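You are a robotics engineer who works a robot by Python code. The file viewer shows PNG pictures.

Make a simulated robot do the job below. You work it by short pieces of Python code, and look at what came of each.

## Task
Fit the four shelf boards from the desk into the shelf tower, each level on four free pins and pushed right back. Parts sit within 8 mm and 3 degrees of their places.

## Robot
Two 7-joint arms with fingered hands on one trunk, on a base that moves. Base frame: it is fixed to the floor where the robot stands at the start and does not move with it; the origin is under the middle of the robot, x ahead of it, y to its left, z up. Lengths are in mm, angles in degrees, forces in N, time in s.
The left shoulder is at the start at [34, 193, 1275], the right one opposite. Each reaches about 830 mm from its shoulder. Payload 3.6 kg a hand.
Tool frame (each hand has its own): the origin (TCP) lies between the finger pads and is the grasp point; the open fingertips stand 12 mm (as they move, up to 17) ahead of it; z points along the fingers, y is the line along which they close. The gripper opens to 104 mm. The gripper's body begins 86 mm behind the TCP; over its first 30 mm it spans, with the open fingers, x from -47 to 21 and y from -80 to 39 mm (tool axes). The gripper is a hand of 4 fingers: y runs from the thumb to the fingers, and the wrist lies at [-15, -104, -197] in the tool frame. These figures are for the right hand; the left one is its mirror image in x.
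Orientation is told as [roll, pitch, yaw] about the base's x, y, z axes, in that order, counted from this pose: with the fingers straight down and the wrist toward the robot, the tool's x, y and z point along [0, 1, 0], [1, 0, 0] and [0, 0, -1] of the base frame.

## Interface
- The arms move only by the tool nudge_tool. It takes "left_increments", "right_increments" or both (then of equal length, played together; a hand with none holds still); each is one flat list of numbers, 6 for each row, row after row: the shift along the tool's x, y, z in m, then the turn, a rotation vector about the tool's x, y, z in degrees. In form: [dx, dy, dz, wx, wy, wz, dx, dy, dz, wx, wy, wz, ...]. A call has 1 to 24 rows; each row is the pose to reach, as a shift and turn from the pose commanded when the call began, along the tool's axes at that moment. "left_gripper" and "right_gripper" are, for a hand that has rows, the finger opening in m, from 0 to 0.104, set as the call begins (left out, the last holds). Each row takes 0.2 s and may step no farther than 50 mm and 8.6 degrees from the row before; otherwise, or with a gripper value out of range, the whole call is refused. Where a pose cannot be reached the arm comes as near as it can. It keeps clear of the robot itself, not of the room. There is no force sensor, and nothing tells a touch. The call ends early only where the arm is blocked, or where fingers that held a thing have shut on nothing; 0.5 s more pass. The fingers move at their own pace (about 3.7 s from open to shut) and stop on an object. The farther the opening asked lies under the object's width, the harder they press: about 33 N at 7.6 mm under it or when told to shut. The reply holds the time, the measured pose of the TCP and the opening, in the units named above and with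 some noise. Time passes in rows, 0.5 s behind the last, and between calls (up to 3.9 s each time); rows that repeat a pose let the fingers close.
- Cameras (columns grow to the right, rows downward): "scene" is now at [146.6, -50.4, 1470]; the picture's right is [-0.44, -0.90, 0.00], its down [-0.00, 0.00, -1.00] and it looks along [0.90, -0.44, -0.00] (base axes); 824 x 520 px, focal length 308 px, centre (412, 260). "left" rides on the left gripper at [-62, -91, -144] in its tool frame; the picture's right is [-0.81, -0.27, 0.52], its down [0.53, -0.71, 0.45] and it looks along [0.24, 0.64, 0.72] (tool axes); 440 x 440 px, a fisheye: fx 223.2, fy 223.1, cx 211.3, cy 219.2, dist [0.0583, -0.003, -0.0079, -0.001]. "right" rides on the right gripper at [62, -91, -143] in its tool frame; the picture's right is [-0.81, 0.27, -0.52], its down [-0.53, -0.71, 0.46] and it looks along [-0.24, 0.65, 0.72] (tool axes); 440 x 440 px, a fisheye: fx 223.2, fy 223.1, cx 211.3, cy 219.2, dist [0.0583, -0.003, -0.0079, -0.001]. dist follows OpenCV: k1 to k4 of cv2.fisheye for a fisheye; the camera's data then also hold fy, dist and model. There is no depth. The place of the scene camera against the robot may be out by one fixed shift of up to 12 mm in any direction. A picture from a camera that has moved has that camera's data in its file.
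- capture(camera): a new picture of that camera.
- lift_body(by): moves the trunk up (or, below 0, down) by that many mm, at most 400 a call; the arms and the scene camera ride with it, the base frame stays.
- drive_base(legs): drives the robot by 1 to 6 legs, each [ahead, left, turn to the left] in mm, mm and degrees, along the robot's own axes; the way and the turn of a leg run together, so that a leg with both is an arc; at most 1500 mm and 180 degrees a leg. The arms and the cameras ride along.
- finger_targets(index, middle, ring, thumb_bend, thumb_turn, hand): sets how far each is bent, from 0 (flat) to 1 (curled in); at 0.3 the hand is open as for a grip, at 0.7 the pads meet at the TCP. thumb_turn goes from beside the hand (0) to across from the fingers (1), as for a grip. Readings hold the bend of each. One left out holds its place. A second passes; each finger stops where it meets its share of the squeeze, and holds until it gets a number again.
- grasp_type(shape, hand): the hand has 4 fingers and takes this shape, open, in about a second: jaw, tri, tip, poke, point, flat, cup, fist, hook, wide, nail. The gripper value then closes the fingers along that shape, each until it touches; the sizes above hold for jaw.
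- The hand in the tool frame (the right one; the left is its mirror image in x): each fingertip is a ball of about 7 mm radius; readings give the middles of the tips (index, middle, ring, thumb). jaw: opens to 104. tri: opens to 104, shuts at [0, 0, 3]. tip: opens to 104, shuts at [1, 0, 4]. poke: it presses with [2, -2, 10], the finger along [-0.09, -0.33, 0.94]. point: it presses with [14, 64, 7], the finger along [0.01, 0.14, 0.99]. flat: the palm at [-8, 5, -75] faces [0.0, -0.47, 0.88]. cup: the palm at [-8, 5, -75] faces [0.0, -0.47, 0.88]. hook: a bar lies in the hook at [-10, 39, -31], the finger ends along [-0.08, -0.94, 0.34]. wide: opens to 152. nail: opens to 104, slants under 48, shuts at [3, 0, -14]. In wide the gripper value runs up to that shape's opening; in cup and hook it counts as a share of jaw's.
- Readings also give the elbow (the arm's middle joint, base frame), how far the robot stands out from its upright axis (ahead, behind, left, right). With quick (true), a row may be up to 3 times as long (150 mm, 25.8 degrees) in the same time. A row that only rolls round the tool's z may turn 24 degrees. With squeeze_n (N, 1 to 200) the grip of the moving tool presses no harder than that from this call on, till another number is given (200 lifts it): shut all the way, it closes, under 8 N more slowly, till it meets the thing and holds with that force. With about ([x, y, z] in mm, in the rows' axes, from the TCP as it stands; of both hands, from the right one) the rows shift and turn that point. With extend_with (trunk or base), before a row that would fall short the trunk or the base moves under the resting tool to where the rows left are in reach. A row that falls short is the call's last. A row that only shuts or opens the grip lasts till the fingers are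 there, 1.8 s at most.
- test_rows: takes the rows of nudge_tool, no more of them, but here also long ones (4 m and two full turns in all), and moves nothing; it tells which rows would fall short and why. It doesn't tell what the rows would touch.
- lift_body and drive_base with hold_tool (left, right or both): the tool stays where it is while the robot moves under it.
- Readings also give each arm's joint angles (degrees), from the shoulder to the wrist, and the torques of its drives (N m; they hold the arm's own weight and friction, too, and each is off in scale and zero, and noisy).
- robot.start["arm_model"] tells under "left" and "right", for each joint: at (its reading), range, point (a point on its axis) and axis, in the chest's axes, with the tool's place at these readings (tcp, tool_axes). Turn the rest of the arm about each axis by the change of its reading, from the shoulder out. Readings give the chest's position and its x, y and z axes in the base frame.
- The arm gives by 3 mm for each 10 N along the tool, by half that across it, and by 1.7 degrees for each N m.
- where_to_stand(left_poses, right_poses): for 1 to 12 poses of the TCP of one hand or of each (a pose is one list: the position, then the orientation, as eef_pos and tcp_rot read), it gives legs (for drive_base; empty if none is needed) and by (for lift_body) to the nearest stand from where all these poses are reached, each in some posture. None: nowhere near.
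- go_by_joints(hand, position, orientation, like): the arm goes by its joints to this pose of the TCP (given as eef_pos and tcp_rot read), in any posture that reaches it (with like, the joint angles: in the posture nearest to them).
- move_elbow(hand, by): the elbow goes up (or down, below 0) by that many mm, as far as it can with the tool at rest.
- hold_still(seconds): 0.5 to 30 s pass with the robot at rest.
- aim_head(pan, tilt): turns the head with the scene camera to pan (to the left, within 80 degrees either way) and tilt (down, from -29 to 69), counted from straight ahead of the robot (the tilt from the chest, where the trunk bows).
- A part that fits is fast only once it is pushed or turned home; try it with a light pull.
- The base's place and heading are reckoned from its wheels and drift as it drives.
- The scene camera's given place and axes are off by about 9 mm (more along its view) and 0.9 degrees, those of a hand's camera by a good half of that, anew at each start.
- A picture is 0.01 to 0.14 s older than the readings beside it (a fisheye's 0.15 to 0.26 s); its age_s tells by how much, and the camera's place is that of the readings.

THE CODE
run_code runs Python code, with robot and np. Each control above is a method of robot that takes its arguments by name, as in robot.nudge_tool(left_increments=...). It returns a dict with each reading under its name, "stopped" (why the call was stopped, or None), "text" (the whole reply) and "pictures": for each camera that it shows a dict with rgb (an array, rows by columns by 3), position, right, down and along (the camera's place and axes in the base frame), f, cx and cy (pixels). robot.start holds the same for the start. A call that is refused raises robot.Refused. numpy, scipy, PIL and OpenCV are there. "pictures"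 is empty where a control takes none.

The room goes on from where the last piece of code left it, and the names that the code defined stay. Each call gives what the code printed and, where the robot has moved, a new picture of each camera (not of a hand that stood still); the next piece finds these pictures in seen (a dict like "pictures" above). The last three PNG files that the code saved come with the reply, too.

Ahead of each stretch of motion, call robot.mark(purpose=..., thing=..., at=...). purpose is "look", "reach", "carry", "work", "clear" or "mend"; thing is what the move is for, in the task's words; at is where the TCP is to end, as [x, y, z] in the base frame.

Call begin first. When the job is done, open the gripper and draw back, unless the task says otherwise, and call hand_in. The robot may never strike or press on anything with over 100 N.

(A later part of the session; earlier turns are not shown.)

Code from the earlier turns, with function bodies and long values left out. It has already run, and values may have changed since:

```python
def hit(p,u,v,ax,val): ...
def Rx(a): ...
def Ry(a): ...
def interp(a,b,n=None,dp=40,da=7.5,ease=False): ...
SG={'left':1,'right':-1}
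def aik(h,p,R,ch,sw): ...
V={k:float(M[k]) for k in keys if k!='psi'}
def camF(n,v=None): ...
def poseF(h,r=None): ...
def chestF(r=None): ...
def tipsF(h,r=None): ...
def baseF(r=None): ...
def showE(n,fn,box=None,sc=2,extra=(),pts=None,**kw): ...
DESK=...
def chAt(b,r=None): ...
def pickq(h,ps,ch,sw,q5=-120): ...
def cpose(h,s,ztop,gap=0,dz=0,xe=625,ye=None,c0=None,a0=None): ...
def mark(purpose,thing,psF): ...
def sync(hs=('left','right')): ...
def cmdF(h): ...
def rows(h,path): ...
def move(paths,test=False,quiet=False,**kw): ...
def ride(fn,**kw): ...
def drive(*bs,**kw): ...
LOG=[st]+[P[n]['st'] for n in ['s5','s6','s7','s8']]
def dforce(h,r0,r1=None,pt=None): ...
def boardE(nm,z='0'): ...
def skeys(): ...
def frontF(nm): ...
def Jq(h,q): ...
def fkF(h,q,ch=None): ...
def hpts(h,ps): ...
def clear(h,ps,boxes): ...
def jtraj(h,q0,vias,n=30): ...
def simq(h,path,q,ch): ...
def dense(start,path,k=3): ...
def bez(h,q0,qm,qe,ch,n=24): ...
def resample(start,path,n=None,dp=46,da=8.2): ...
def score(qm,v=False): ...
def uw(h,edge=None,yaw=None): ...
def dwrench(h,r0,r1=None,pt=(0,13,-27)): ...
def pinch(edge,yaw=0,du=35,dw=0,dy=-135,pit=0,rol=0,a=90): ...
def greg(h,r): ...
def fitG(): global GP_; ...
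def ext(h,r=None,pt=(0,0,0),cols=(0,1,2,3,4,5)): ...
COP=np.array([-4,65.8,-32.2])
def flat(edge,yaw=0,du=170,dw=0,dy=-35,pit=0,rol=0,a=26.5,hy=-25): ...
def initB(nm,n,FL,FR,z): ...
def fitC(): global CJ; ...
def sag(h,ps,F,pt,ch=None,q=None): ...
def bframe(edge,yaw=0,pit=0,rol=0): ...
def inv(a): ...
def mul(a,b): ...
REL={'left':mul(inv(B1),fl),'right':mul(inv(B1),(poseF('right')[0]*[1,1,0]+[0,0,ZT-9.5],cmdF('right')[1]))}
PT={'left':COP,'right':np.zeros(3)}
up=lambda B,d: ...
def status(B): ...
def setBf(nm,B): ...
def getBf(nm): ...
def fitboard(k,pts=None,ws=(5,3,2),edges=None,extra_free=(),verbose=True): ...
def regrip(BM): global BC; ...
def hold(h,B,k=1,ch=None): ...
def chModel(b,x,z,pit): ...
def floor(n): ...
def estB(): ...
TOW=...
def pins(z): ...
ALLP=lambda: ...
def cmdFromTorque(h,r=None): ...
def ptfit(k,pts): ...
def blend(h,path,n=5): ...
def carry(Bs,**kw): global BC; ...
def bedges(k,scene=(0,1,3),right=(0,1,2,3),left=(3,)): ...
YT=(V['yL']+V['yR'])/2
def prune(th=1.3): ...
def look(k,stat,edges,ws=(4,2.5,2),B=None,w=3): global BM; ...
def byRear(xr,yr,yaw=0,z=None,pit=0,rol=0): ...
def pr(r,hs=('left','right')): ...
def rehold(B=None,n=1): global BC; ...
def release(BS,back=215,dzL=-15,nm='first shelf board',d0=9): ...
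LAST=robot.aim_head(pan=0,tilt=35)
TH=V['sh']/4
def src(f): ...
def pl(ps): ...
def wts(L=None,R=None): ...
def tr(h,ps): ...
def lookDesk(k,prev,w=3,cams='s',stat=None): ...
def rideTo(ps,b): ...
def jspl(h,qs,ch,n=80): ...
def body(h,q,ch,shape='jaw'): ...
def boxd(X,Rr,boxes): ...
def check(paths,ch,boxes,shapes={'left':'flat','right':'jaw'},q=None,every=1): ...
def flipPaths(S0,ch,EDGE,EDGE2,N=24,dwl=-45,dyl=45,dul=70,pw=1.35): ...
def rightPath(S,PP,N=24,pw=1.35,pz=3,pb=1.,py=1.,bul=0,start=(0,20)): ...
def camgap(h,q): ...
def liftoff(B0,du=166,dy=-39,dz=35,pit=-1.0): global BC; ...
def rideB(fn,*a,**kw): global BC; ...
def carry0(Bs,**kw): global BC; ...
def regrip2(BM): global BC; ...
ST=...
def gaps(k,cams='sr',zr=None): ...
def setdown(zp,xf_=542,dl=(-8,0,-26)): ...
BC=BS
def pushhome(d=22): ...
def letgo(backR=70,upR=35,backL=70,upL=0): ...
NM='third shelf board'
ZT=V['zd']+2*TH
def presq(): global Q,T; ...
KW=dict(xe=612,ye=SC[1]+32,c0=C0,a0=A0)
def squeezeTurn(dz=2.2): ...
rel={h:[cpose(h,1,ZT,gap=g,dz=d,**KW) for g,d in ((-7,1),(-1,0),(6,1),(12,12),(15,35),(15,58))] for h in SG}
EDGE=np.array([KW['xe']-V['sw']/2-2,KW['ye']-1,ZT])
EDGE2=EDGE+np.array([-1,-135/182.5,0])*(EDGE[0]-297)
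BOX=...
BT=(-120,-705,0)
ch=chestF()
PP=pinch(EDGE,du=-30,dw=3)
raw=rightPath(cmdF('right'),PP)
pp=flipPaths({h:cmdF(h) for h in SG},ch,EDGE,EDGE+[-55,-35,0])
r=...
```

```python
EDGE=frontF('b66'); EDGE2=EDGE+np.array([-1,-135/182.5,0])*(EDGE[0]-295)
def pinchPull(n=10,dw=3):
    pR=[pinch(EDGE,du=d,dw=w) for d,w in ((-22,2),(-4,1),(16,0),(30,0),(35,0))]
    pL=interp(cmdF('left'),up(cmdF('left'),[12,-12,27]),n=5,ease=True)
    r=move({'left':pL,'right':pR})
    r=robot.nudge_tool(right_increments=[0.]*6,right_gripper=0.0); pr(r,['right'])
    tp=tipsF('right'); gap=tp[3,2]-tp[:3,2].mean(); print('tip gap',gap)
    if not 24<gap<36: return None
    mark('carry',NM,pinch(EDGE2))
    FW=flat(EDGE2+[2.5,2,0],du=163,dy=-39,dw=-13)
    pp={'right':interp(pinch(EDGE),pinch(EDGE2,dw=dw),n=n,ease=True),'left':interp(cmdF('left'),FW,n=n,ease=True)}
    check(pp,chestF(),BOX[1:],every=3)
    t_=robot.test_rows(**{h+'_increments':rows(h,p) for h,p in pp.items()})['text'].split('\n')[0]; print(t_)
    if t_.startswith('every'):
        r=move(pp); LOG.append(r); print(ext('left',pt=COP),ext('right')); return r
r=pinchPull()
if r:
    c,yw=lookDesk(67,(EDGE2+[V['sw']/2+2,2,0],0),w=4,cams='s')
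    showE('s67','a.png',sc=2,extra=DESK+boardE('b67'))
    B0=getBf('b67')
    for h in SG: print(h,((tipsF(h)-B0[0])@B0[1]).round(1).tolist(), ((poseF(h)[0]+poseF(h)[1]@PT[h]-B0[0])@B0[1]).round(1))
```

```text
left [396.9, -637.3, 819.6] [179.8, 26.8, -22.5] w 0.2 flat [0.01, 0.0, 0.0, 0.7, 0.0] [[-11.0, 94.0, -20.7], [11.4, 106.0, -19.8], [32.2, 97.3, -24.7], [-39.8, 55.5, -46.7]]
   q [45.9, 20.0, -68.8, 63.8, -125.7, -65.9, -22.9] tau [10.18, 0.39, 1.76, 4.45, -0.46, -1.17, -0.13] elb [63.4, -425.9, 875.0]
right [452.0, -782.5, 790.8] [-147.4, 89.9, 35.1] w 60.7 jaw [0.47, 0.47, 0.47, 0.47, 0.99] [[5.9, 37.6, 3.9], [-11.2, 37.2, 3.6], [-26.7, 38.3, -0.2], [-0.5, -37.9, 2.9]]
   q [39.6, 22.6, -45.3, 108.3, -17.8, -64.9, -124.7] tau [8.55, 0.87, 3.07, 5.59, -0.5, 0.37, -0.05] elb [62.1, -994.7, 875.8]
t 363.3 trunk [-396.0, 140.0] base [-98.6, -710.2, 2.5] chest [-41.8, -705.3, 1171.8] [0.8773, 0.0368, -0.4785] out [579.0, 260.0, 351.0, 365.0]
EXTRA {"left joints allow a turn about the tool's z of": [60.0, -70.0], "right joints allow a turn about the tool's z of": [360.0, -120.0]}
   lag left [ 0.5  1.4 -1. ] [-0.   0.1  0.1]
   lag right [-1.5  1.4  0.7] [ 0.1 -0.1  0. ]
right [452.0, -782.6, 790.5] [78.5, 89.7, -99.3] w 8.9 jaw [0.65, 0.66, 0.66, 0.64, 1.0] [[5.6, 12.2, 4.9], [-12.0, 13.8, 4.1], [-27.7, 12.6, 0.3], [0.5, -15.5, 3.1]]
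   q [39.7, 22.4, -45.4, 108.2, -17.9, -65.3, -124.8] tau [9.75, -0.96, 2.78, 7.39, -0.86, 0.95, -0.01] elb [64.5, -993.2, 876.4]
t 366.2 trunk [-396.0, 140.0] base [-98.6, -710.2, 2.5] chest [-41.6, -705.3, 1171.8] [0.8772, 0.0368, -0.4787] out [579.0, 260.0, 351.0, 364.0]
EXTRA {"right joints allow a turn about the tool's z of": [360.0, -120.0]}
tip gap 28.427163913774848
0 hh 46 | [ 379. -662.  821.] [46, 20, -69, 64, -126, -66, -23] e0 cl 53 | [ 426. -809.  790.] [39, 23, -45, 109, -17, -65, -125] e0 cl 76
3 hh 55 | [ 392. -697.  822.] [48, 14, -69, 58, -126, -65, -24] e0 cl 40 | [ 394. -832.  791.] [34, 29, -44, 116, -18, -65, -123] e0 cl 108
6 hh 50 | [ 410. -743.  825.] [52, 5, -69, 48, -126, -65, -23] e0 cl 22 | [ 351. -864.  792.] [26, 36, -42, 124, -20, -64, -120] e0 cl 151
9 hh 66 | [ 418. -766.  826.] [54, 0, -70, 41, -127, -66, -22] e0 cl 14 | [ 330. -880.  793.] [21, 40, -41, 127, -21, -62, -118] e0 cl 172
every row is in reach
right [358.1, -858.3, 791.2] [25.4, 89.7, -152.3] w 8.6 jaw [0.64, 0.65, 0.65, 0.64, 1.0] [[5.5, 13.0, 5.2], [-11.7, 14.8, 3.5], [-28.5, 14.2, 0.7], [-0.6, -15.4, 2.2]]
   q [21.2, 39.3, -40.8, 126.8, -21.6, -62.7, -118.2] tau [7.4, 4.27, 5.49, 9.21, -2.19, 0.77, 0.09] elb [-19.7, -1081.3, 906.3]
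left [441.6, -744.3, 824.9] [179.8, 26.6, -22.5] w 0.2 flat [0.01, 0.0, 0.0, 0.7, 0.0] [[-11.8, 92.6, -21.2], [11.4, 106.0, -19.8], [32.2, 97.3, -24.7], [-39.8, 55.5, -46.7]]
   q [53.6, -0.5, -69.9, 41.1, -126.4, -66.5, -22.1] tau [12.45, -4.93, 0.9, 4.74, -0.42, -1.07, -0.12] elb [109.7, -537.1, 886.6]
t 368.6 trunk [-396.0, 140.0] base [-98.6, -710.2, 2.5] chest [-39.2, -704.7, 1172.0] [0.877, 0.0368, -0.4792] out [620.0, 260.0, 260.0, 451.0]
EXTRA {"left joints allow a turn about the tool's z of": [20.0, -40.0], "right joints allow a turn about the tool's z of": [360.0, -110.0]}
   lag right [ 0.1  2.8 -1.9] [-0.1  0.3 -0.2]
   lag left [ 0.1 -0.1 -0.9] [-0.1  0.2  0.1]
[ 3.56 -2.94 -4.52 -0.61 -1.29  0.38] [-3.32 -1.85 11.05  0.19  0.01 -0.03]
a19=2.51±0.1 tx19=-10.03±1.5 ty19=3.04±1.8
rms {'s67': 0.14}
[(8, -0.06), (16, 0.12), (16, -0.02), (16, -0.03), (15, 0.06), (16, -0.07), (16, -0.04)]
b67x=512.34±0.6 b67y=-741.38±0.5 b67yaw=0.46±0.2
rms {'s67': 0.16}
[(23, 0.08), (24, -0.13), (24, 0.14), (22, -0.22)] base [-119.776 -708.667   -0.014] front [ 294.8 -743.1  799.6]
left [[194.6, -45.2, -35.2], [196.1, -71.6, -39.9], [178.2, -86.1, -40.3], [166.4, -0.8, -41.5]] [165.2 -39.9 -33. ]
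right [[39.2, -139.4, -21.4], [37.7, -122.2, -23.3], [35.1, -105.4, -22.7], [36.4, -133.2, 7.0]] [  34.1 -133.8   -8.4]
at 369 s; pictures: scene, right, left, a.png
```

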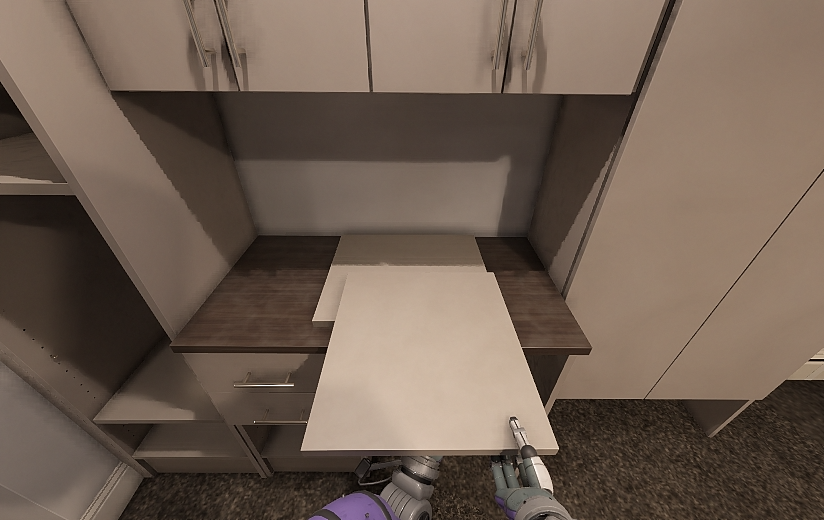

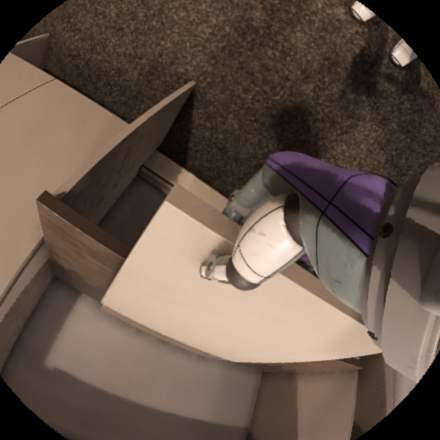

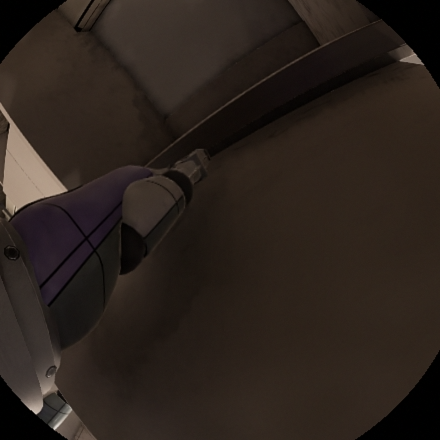

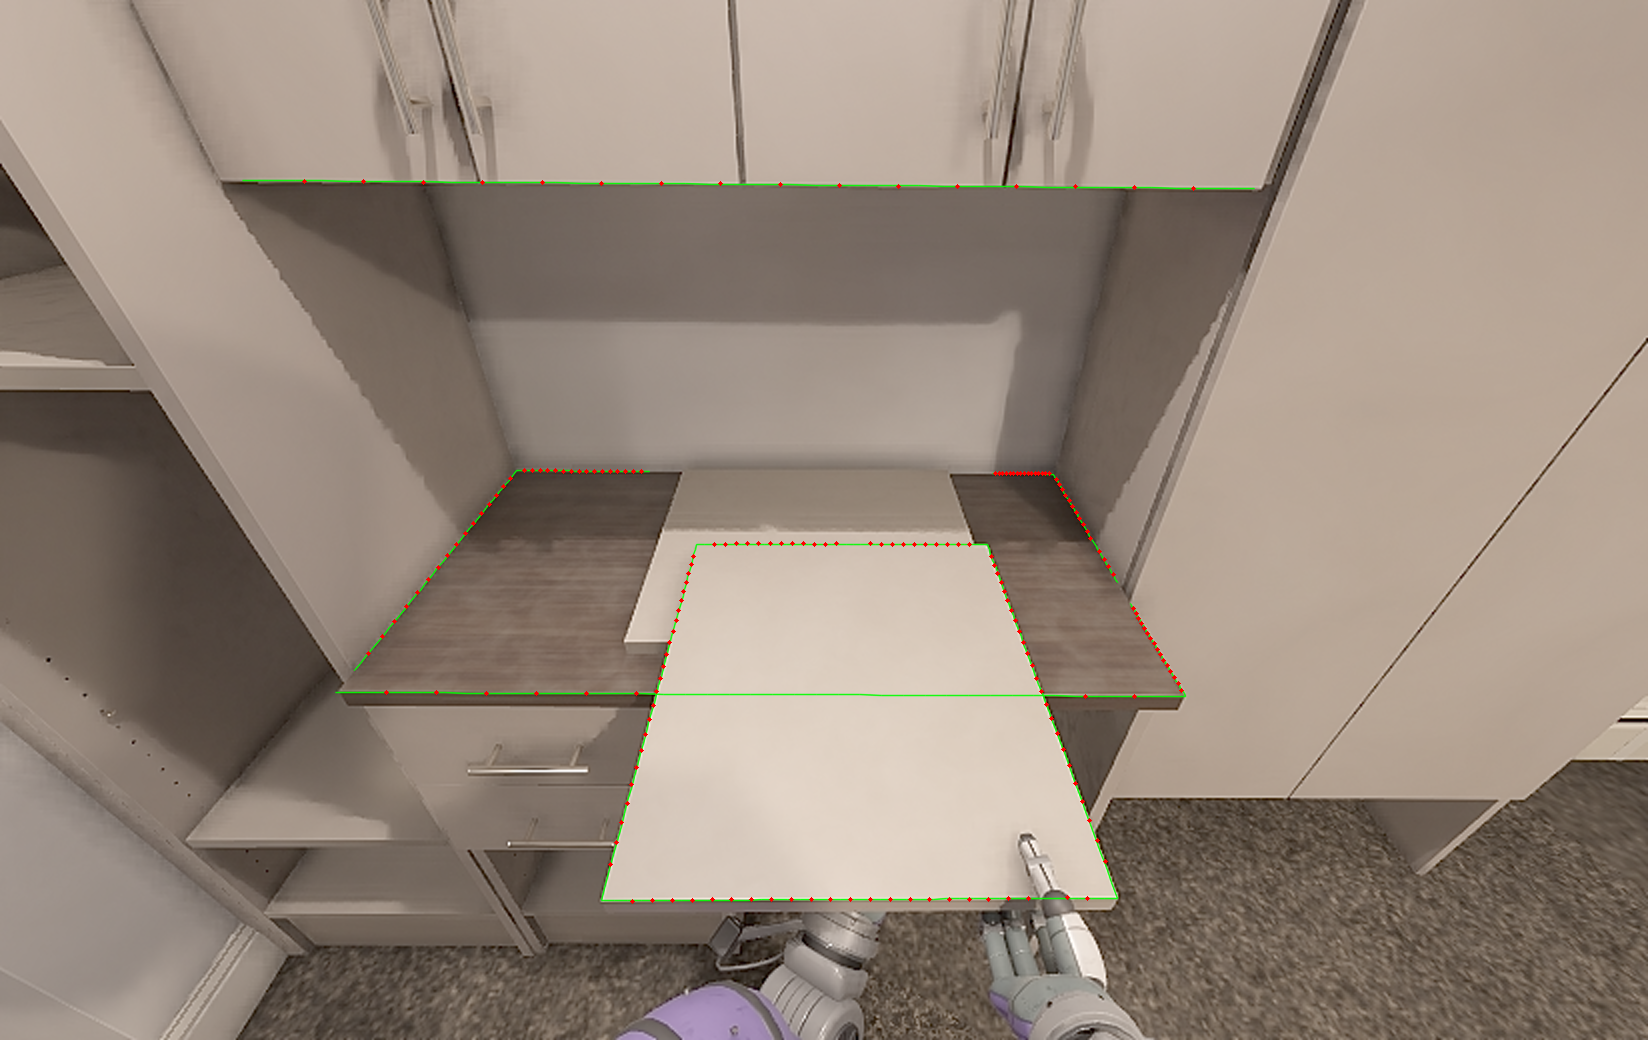

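```python
r=liftoff(B0,du=166,dy=-38,dz=42,pit=-0.4)
BM=look(68,{'s':DESK},bedges(68,scene=(0,1,2,3),left=()),ws=(7,4,2.5,2),B=bframe(BC[0]+[0,-1,3],0.6,0.2,1))
showE('s68','a.png',sc=2,extra=DESK+boardE('b68'))
```

```text
left [442.3, -743.6, 886.9] [-179.6, 26.4, -21.8] w 0.2 flat [0.0, 0.0, 0.0, 0.7, 0.0] [[-11.4, 98.2, -28.4], [11.1, 109.3, -23.5], [32.5, 99.9, -27.0], [-40.5, 56.3, -48.5]]
   q [51.1, 7.8, -65.6, 65.6, -121.8, -54.8, -35.5] tau [28.32, -12.77, 5.62, 19.16, -3.44, -7.03, -1.01] elb [98.5, -491.2, 879.2]
right [356.9, -855.8, 830.2] [-107.9, 89.8, 74.4] w 8.0 jaw [0.68, 0.68, 0.69, 0.62, 1.0] [[4.7, 10.3, 4.4], [-12.4, 10.0, 2.7], [-26.7, 10.7, -1.4], [0.0, -17.5, 3.2]]
   q [22.9, 40.2, -39.9, 133.9, -18.2, -69.2, -120.9] tau [1.52, 3.59, 1.09, 2.18, 0.6, -0.32, 0.07] elb [-9.0, -1083.3, 912.9]
t 370.9 trunk [-396.0, 140.0] base [-98.6, -710.2, 2.5] chest [-39.5, -704.6, 1170.9] [0.8766, 0.0368, -0.4799] out [623.0, 260.0, 285.0, 455.0]
EXTRA {"left joints allow a turn about the tool's z of": [50.0, -70.0], "right joints allow a turn about the tool's z of": [350.0, -100.0]}
   lag left [  0.4  -0.  -12.6] [ 1.1  2.7 -0.1]
   lag right [0.8 2.3 4.7] [ 0.2 -0.7  0. ]
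left off [ 0.5 -0.8  3.2] [0.3 0.2 0.1] F [-5.42 -4.17 35.06 -0.12  1.55  2.55] tips [[197.3, -44.7, -25.1], [198.8, -70.2, -25.8], [180.7, -85.4, -24.8], [167.4, 1.3, -24.1]]
right off [-1.2  2.5  0.8] [0.3 0.1 0. ] F [ 0.88  2.46 -9.04 -0.25 -0.22 -0.5 ] tips [[37.3, -136.0, -22.0], [35.8, -118.9, -21.6], [31.8, -104.5, -22.3], [36.3, -131.4, 5.8]]
a19=2.48±0.1 tx19=-9.70±1.5 ty19=3.49±1.8
rms {'s68': 0.15}
[(22, 0.04), (24, 0.08), (24, -0.1), (24, -0.12), (15, 0.01), (24, -0.11), (24, 0.05), (24, 0.11)]
b68 front [ 296.3 -741.   848.5] ypr ['-0.63±0.11', '2.01±0.10', '1.18±0.13'] corners {'FL': [298.5, -549.2, 852.5], 'FR': [294.0, -932.8, 844.6], 'RL': [733.3, -553.9, 837.2], 'RR': [728.9, -937.5, 829.3]}
at 371 s; pictures: scene, right, left, a.png
```

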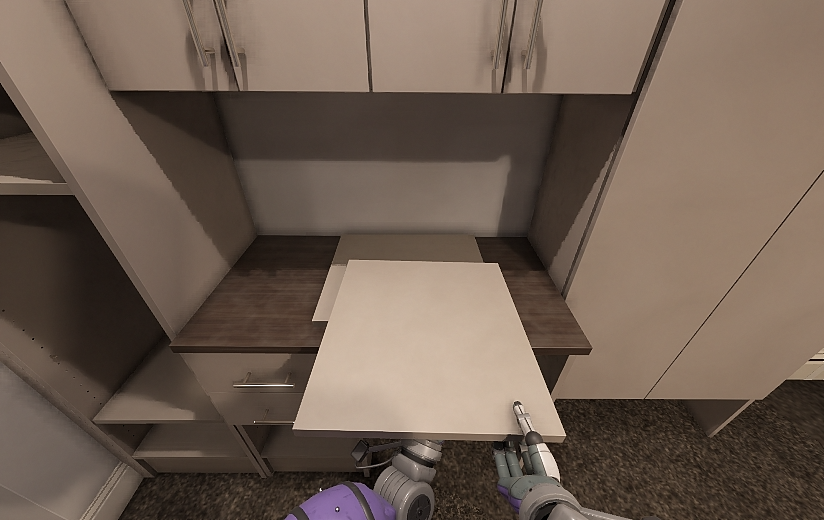

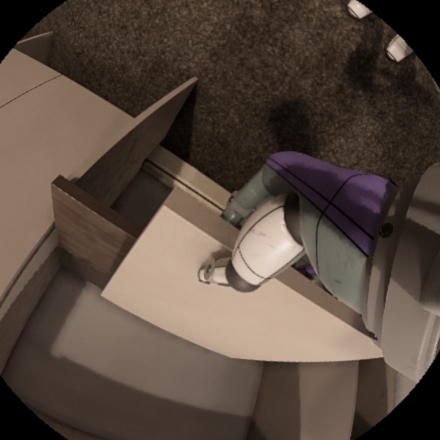

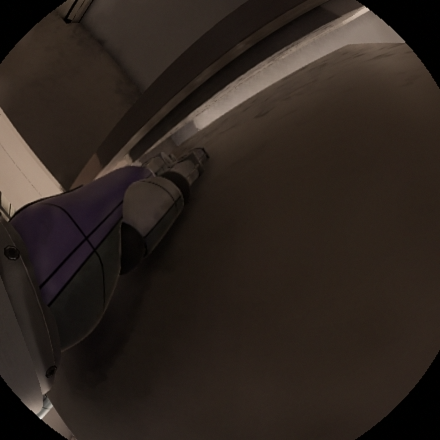

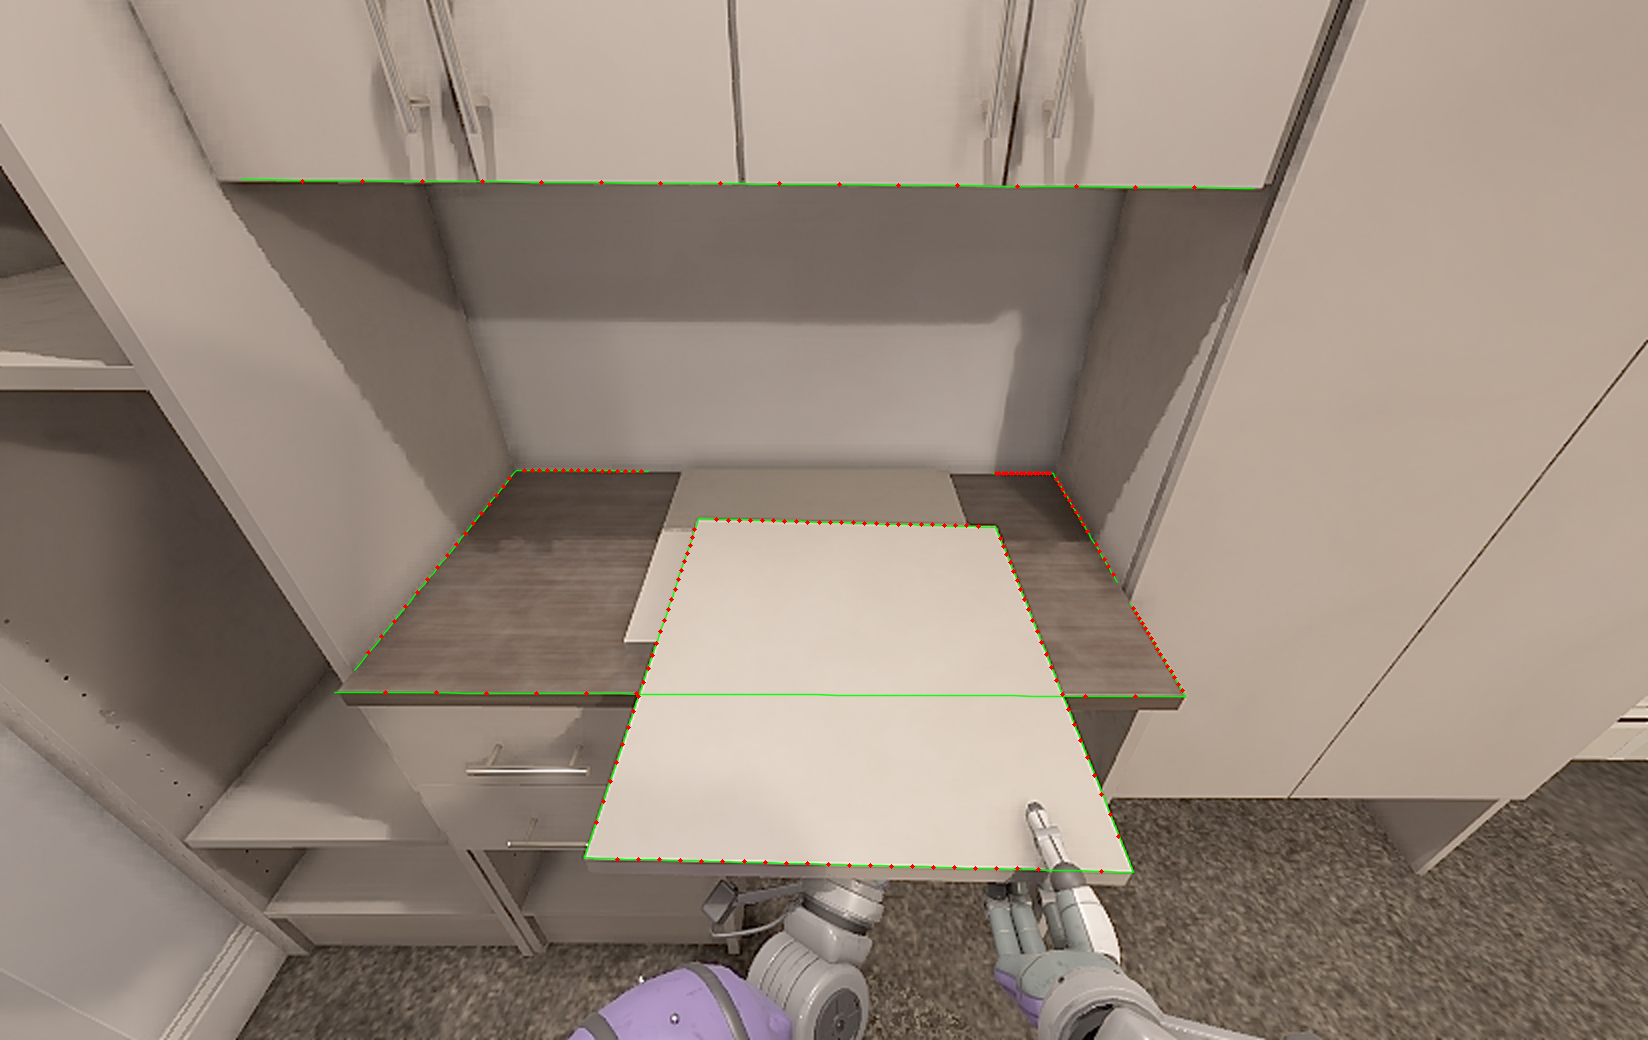

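```python
regrip(BM)
mark('carry',NM,mul(bframe([549,YT,V['z2']+22]),REL['right']))
r=rideB(drive,(-378,-440,0),(-378,YT-80,0)); sync(); print(BC[0],baseF()); status(BC)
BM=look(69,{'s':ST},bedges(69,scene=(0,1,2,3),left=()),ws=(6,3,2),w=4,B=(BC[0]+[0,0,-5],BC[1]@Ry(-2.3)@Rx(-.8)))
showE('s69','a.png',sc=2,extra=ST+boardE('b69'),pts=ALLP()); print(baseF())
```

```text
resid {'left': ([-0.5, 0.7, -3.4], [-0.3, -0.2, -0.1]), 'right': ([1.2, -2.6, -0.8], [-0.3, -0.1, -0.0])}
legs [[-258.3, 269.2, -0.02], [0.0, 379.9, 0.0]]
left [162.1, -99.2, 886.2] [-179.6, 26.4, -21.9] w 0.2 flat [0.0, 0.0, 0.0, 0.7, 0.0] [[-12.3, 96.1, -24.4], [10.2, 106.0, -19.6], [32.9, 98.3, -24.1], [-41.3, 55.6, -48.0]]
   q [51.0, 7.7, -65.5, 65.6, -121.8, -54.8, -35.6] tau [28.55, -11.21, 5.4, 19.28, -3.46, -6.97, -0.88] elb [-183.8, 156.8, 877.5]
right [73.9, -212.0, 830.6] [-153.7, 89.9, 28.4] w 8.0 jaw [0.67, 0.68, 0.68, 0.62, 1.0] [[4.7, 10.3, 4.4], [-11.2, 11.0, 3.8], [-27.9, 11.5, 0.3], [0.0, -17.5, 3.2]]
   q [22.7, 40.2, -40.0, 133.8, -18.5, -69.1, -120.9] tau [1.71, 3.97, 1.52, 2.41, 0.57, -0.37, 0.13] elb [-294.7, -437.7, 910.1]
t 377.9 trunk [-396.0, 140.0] base [-374.4, -62.9, 2.2] chest [-321.7, -57.9, 1171.8] [0.8768, 0.033, -0.4798] out [623.0, 260.0, 285.0, 456.0]
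[ 41.83  -85.383 848.572] [-367.233  -50.557   -0.278]
left off [ 2.5  0.6 -0.9] [0.1 0.  0.1] F [-7.88  0.24 37.66  0.34  2.28  1.61] tips [[200.5, -41.8, -19.2], [201.5, -66.8, -19.0], [184.3, -84.0, -20.0], [169.5, 3.5, -24.1]]
right off [-0.  0.  0.] [ 0.  0. -0.] F [ 0.57  0.55 -7.8  -0.03 -0.03 -0.21] tips [[39.7, -138.2, -24.4], [39.0, -122.3, -25.4], [35.4, -105.6, -26.3], [37.5, -133.0, 3.2]]
a20=2.70±0.1 tx20=-10.15±1.1 ty20=7.36±1.1
rms {'s69': 0.23}
[(22, -0.1), (24, -0.16), (24, 0.08), (24, -0.0), (15, 0.09), (20, -0.02), (24, 0.07), (24, 0.05)]
b69 front [ 41.1 -88.2 842.5] ypr ['-0.85±0.11', '-0.43±0.10', '0.19±0.13'] corners {'FL': [43.9, 103.6, 843.2], 'FR': [38.2, -280.0, 841.9], 'RL': [479.0, 97.2, 846.5], 'RR': [473.3, -286.5, 845.2]}
[-367.157  -53.027   -0.5  ]
at 378 s; pictures: scene, right, left, a.png
```

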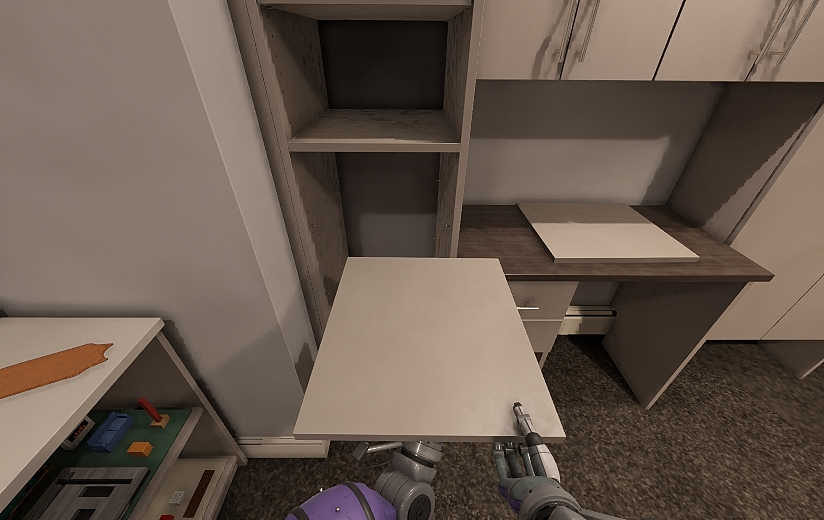

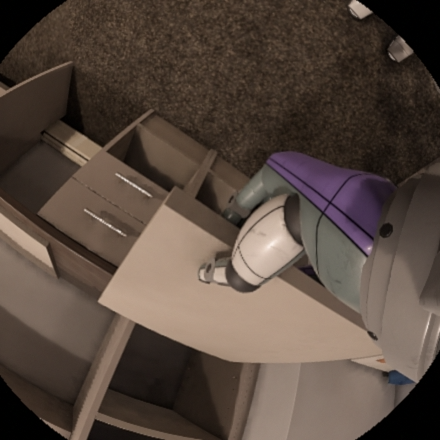

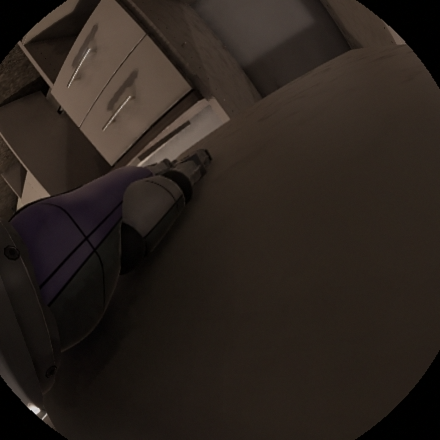

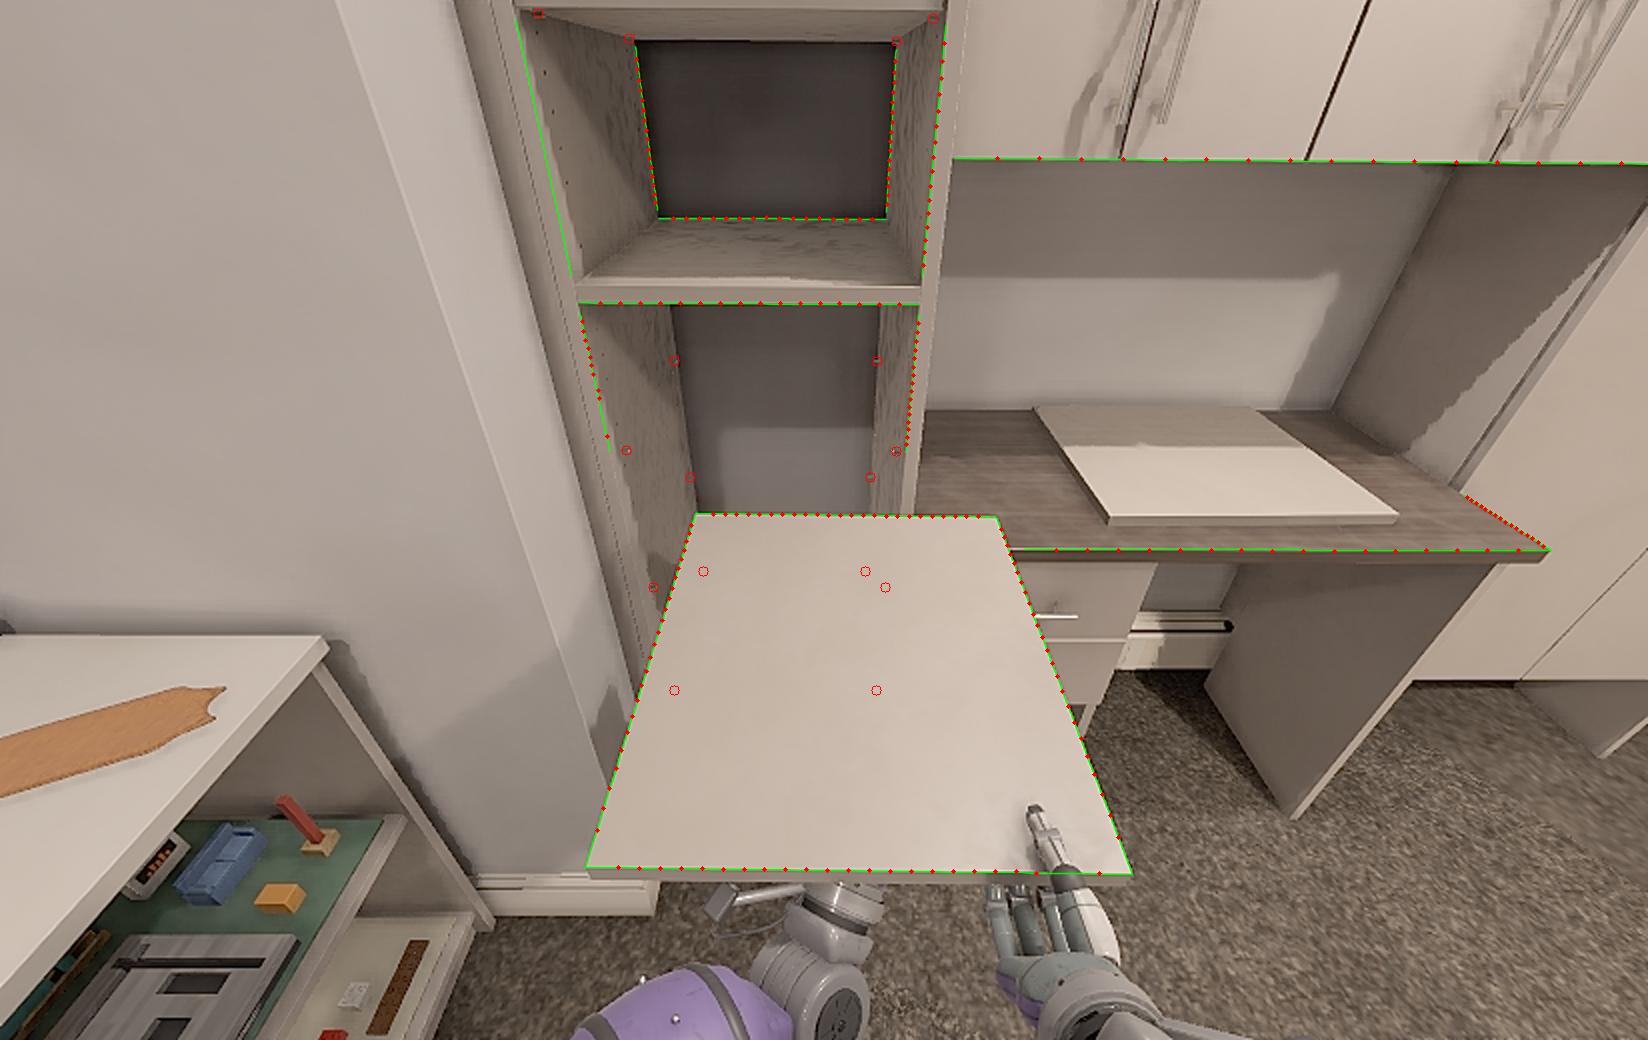

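```python
regrip2(BM)
B1=byRear(520,YT-0.5,0.8,z=872); Bs=interp(BC,B1,n=7,ease=True)
t_=robot.test_rows(**{h+'_increments':rows(h,[hold(h,B) for B in Bs]) for h in SG})['text'].split('\n')[0]; print(t_)
if t_.startswith('every'):
    r=carry0(Bs)
    r=rideB(ride,robot.lift_body,by=-190.); LOG.append(r); print(r['stopped'],BC[0],camgap('right',r['right_joint angles'])); status(BC)
    for h in SG: print(h,(cmdFromTorque(h)[0]-cmdF(h)[0]).round(1))
    TOWM=[('xf,yR,780','xf,yR,1080'),('xf,yL,720','xf,yL,900'),('xf,yL,900','xf,yL,1080'),('xb,yL,620','xb,yL,1050'),('xb,yR,620','xb,yR,1050'),('xd,yd,zd','xd,-900,zd'),('xw,-260,zd','xw,-480,zd'),TOW[4]]
    BM=look(70,{'s':TOWM},bedges(70,scene=(0,1,2,3),left=()),ws=(6,3,2),B=(BC[0],BC[1]@Ry(-.8)))
    showE('s70','a.png',sc=2,extra=TOWM+boardE('b70'),pts=ALLP()); gaps(70)
```

```text
every row is in reach
left [201.7, 10.3, 916.1] [179.9, 26.7, -20.4] w 96.1 flat [0.0, 0.0, 0.0, 0.7, 0.0] [[-12.3, 96.4, -23.5], [10.5, 105.8, -19.4], [32.4, 96.9, -23.2], [-41.6, 57.0, -46.5]]
   q [53.3, 22.2, -61.0, 75.8, -117.6, -49.7, -30.5] tau [32.0, -3.48, 9.32, 17.4, -2.77, -7.68, -0.83] elb [-178.6, 234.1, 893.7]
right [117.4, -108.1, 861.1] [51.8, 89.4, -124.1] w 7.4 jaw [0.67, 0.68, 0.68, 0.62, 1.0] [[4.7, 10.3, 4.4], [-11.2, 11.0, 3.8], [-27.9, 11.5, 0.3], [0.0, -17.5, 3.2]]
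   q [38.5, 20.9, -48.5, 125.8, -19.0, -82.0, -130.2] tau [4.46, 0.72, 1.68, 1.95, 0.46, -0.82, 0.17] elb [-224.9, -337.7, 872.0]
t 379.8 trunk [-396.0, 140.0] base [-374.4, -62.8, 2.2] chest [-321.6, -57.5, 1171.8] [0.8767, 0.0328, -0.4798] out [667.0, 260.0, 366.0, 354.0]
EXTRA {"left joints allow a turn about the tool's z of": [70.0, -80.0], "right joints allow a turn about the tool's z of": [280.0, -80.0]}
   lag left [ -0.4   0.7 -12.5] [ 0.9  2.9 -0.2]
   lag right [1.3 1.5 5.6] [ 0.  -0.6  0.3]
left off [-0.1  2.2  1.3] [-0.1  0.   0.1] F [-4.65 -2.61 31.81 -0.57  0.58  2.14] tips [[200.6, -41.6, -20.2], [200.7, -66.6, -20.8], [183.0, -82.7, -20.1], [170.8, 3.6, -23.1]]
right off [ 0.7 -0.8  0.8] [-0.3  0.   0.4] F [ 0.38  0.63 -7.38 -0.19  0.24 -0.5 ] tips [[39.6, -140.0, -21.2], [38.8, -124.1, -22.0], [35.1, -107.4, -22.6], [38.5, -135.0, 6.6]]
left [200.7, 10.3, 727.6] [179.7, 26.4, -20.2] w 96.1 flat [0.0, 0.0, 0.0, 0.71, 0.0] [[-12.0, 95.7, -25.2], [10.5, 106.0, -19.8], [31.9, 98.0, -24.0], [-40.2, 56.4, -46.9]]
   q [56.9, 23.1, -57.1, 82.1, -121.0, -48.9, -33.0] tau [28.81, -3.69, 8.47, 18.8, -2.91, -7.55, -0.77] elb [-178.7, 242.1, 698.6]
right [118.0, -108.1, 671.2] [53.6, 89.6, -122.3] w 7.0 jaw [0.67, 0.68, 0.68, 0.62, 1.0] [[4.7, 10.3, 4.4], [-11.2, 11.0, 3.8], [-27.9, 11.5, 0.3], [0.0, -17.5, 3.2]]
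   q [48.9, 25.7, -55.9, 130.4, -22.1, -85.1, -123.2] tau [2.74, 2.07, 1.49, 1.9, 0.58, -0.76, 0.21] elb [-196.1, -360.1, 691.8]
t 382.7 trunk [-206.0, 330.0] base [-374.4, -62.8, 2.2] chest [-285.1, -57.8, 989.5] [0.7741, 0.029, -0.6323] out [667.0, 295.0, 371.0, 377.0]
None [ 85.49   13.311 682.375] (45, 84)
left off [-1.6  2.4  2.2] [-0.5 -0.1  0.4] F [-4.77 -2.68 32.23 -0.65  0.73  2.23] tips [[197.9, -41.2, -20.3], [199.6, -66.5, -19.9], [182.7, -82.5, -19.9], [168.1, 2.6, -22.4]]
right off [ 0.7 -0.8  0.8] [-0.3  0.   0.4] F [-1.91 -2.53 -9.53  0.16 -0.4   0.14] tips [[39.6, -140.0, -21.2], [38.8, -124.1, -22.0], [35.1, -107.4, -22.6], [38.5, -135.0, 6.6]]
left [0.3 2.  3.4]
right [-0.5  1.2  1.7]
a20=2.71±0.1 tx20=-11.80±1.1 ty20=7.16±1.3
rms {'s70': 0.34}
[(24, 0.15), (24, -0.07), (24, -0.07), (24, -0.27), (15, -0.09), (24, 0.04), (24, 0.08), (24, 0.23)]
b70 front [ 84.7  12.  684.3] ypr ['1.82±0.10', '-0.38±0.10', '-0.12±0.14'] corners {'FL': [78.6, 203.8, 683.9], 'FR': [90.8, -179.7, 684.7], 'RL': [513.5, 217.6, 686.8], 'RR': [525.7, -165.9, 687.6]}
s70 {'wR': np.float64(-174.1), 'wL': np.float64(214.1), 'bL': np.float64(219.1), 'bR': np.float64(-165.4)} gapL -4.9 gapR 8.7
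r70 {'wR': np.float64(-173.8), 'wL': np.float64(210.7), 'bL': np.float64(216.7), 'bR': np.float64(-165.5)} gapL -6.0 gapR 8.3
at 383 s; pictures: scene, right, left, a.png
```

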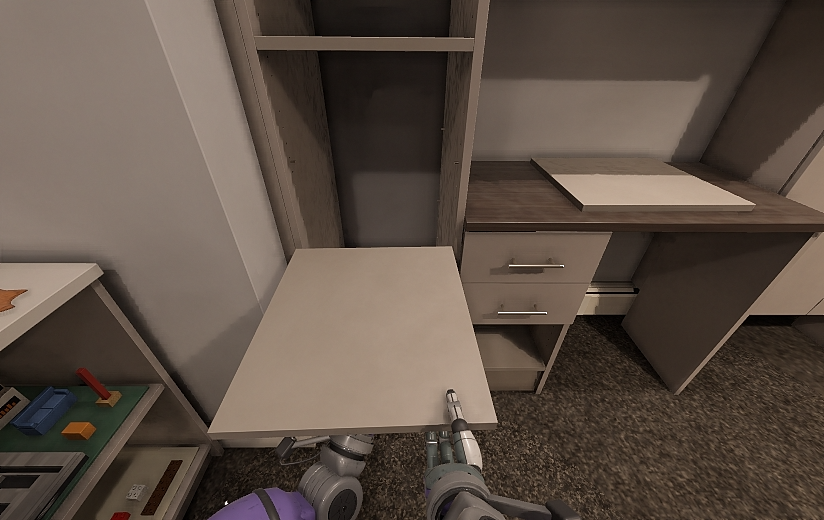

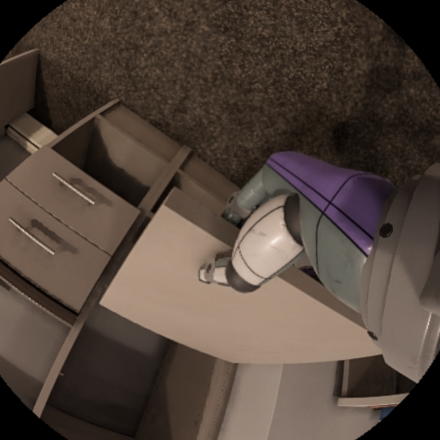

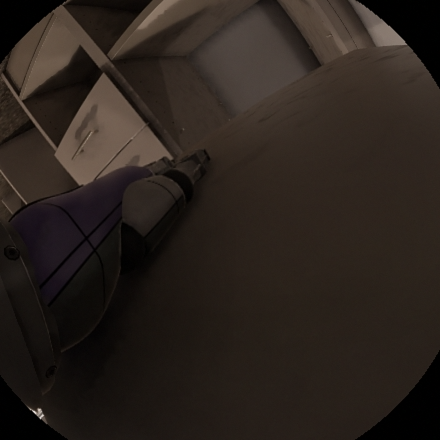

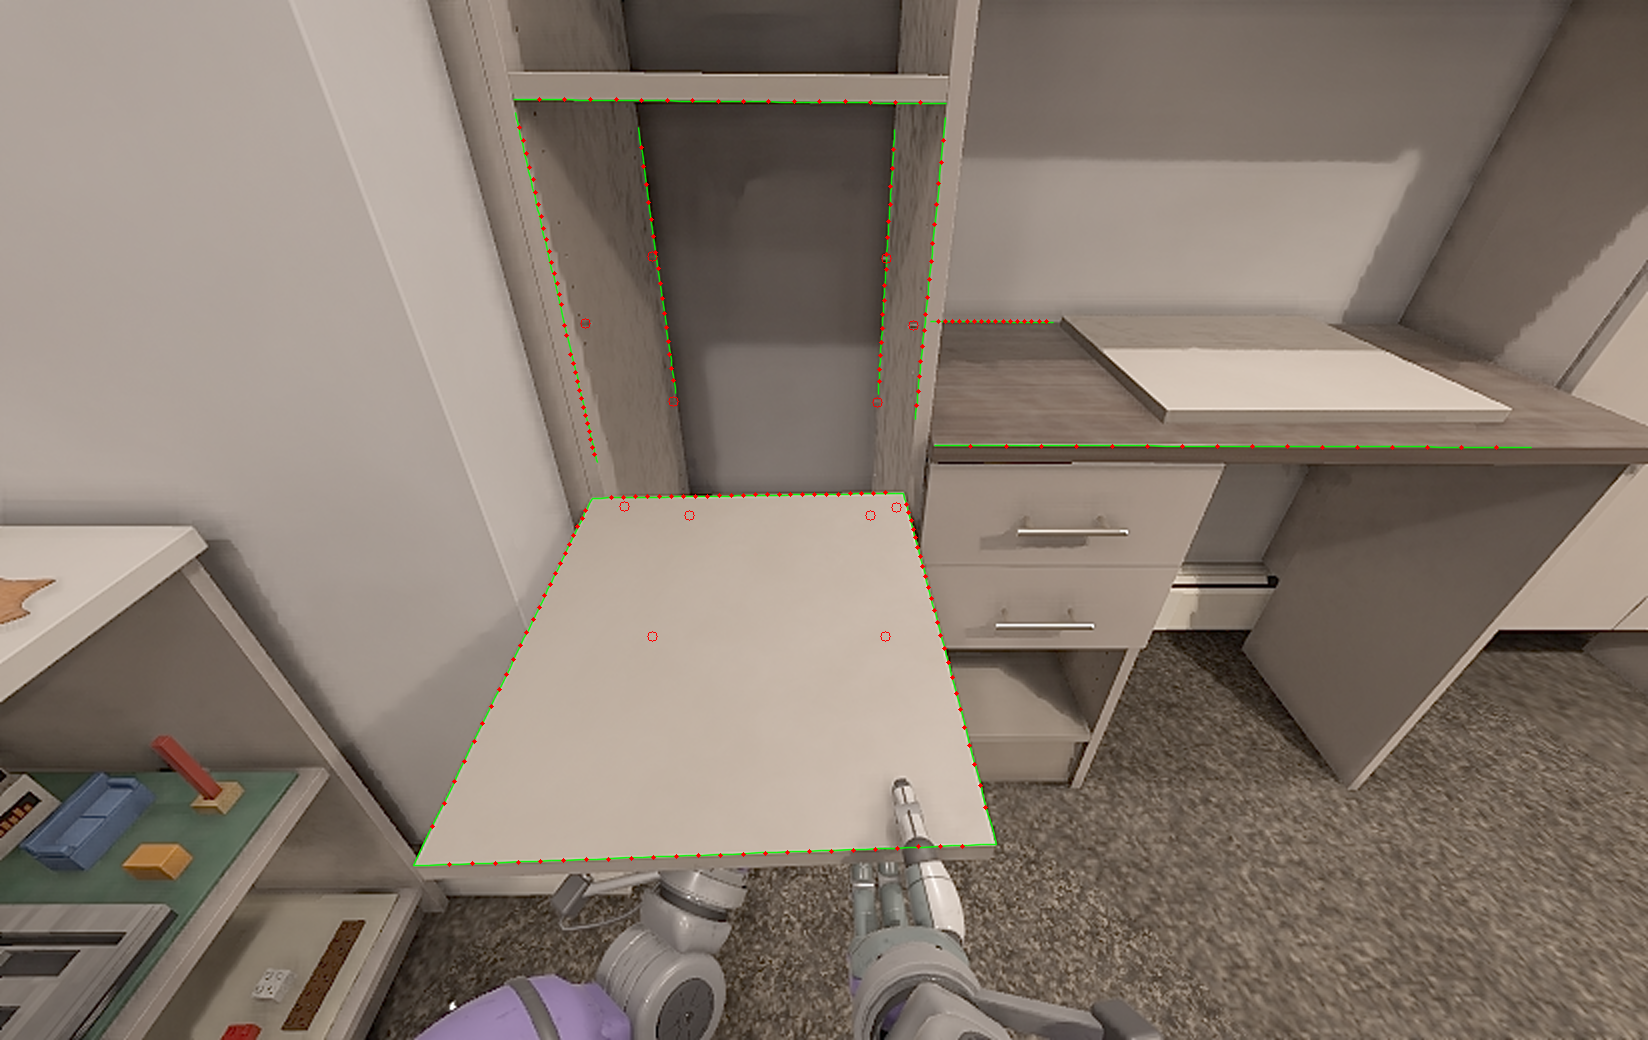

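```python
regrip(BM)
r=carry(interp(BC,byRear(534,YT-1.0,0.7,z=684),n=4,ease=True))
BM=look(71,{'s':TOWM},bedges(71,scene=(0,1,2,3),left=()),ws=(3,2)); gaps(71)
```

```text
resid {'left': ([-0.2, -1.6, -4.0], [-0.2, -0.2, -0.2]), 'right': ([0.5, -1.7, -1.8], [0.0, -0.1, -0.4])}
left [214.5, 9.8, 725.8] [179.9, 27.1, -21.5] w 96.1 flat [0.0, 0.0, 0.0, 0.71, 0.0] [[-12.0, 95.7, -25.2], [11.4, 105.9, -19.0], [31.1, 96.6, -23.4], [-35.2, 58.1, -47.3]]
   q [59.3, 23.0, -57.9, 79.4, -121.5, -48.0, -30.0] tau [29.6, -3.58, 8.73, 19.55, -2.68, -7.72, -0.84] elb [-165.5, 238.7, 702.1]
right [128.7, -106.8, 670.7] [28.5, 89.5, -148.5] w 7.0 jaw [0.67, 0.68, 0.68, 0.62, 1.0] [[4.7, 10.3, 4.4], [-11.2, 11.0, 3.8], [-27.9, 11.5, 0.3], [0.0, -17.5, 3.2]]
   q [50.3, 24.3, -55.1, 128.1, -21.3, -85.1, -123.1] tau [4.13, 0.79, 1.53, 1.98, 0.78, -0.68, 0.13] elb [-186.6, -352.3, 693.9]
t 384.0 trunk [-206.0, 330.0] base [-374.4, -62.8, 2.2] chest [-284.8, -57.8, 989.4] [0.774, 0.029, -0.6325] out [680.0, 295.0, 370.0, 370.0]
EXTRA {"left joints allow a turn about the tool's z of": [80.0, -80.0], "right joints allow a turn about the tool's z of": [270.0, -80.0]}
   lag left [ -0.8   0.5 -13.5] [ 1.3  3.  -0.4]
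   lag right [0.6 1.4 6. ] [-0.  -0.8  0.3]
left off [-0.3 -0.2 -0.6] [ 0.3  0.2 -0.3] F [-9.61 -1.53 37.18 -0.08  2.08  2.33] tips [[198.9, -43.4, -24.2], [199.8, -69.7, -23.3], [182.2, -83.2, -23.0], [169.1, -4.1, -26.8]]
right off [-0.7 -0.1  0.3] [-0.  -0.2  0. ] F [ 0.85  1.29 -7.54 -0.17  0.41 -0.45] tips [[38.7, -139.3, -23.6], [38.2, -123.4, -24.4], [34.8, -106.7, -24.9], [37.7, -134.5, 4.2]]
a20=2.72±0.1 tx20=-11.91±1.1 ty20=7.00±1.3
rms {'s71': 0.33}
[(23, -0.12), (24, -0.0), (24, -0.06), (24, 0.19), (15, -0.0), (23, -0.04), (24, 0.07), (24, -0.16)]
b71 front [ 99.5  13.2 682.3] ypr ['0.77±0.11', '-0.19±0.10', '0.18±0.14'] corners {'FL': [96.9, 205.0, 682.9], 'FR': [102.0, -178.6, 681.7], 'RL': [532.0, 210.9, 684.3], 'RR': [537.1, -172.8, 683.1]}
s71 {'wR': np.float64(-174.1), 'wL': np.float64(215.1), 'bL': np.float64(211.1), 'bR': np.float64(-172.5)} gapL 4.0 gapR 1.5
r71 {'wR': np.float64(-173.3), 'wL': np.float64(217.2), 'bL': np.float64(211.3), 'bR': np.float64(-172.9)} gapL 5.9 gapR 0.4
at 384 s; pictures: scene, right, left
```

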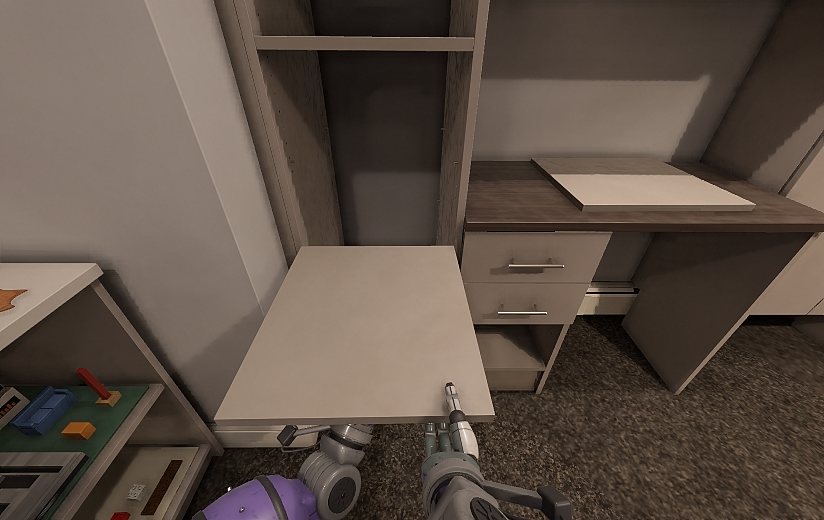

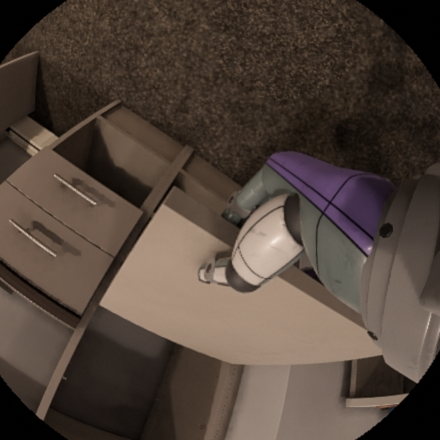

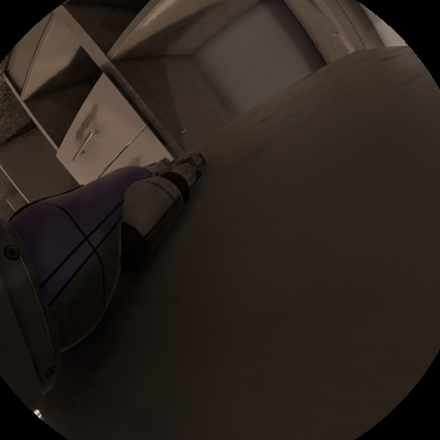

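```python
def enter(dy,xe,z):
    regrip(BM); R_a=LAST; p0={h:poseF(h)[0] for h in SG}
    r=carry([up(BC,[dx,dy*s,0]) for dx,s in ((3,0.7),(7,1),(11,1),(15,.8),(19,.6))])
    F=sum(dforce(h,R_a,pt=PT[h]) for h in SG); mv=np.mean([poseF(h)[0][0]-p0[h][0] for h in SG]); print('entry force',F,'moved',mv)
    if abs(F[0])>8 or mv<16: return None
    R_a=LAST; r=carry(interp(BC,bframe([xe,YT-0.3,z]),n=7,ease=True))
    for h in SG: print(h,dforce(h,R_a,pt=PT[h]))
    return r
ch=chestF(); bx=baseF()[0]
for z in (684,648,622):
    print(z,[(e,(lambda qs: int(qs[0][3]) if qs else None)(aik('left',*mul(bframe([bx+e,YT,z]),REL['left']),ch,55))) for e in (520,540,560,580,600)])
```

```text
684 [(520, 66), (540, 60), (560, 53), (580, 44), (600, 32)]
648 [(520, 54), (540, 46), (560, 36), (580, 17), (600, None)]
622 [(520, 42), (540, 31), (560, None), (580, None), (600, None)]
at 384 s; pictures: none, as the robot has not moved
```

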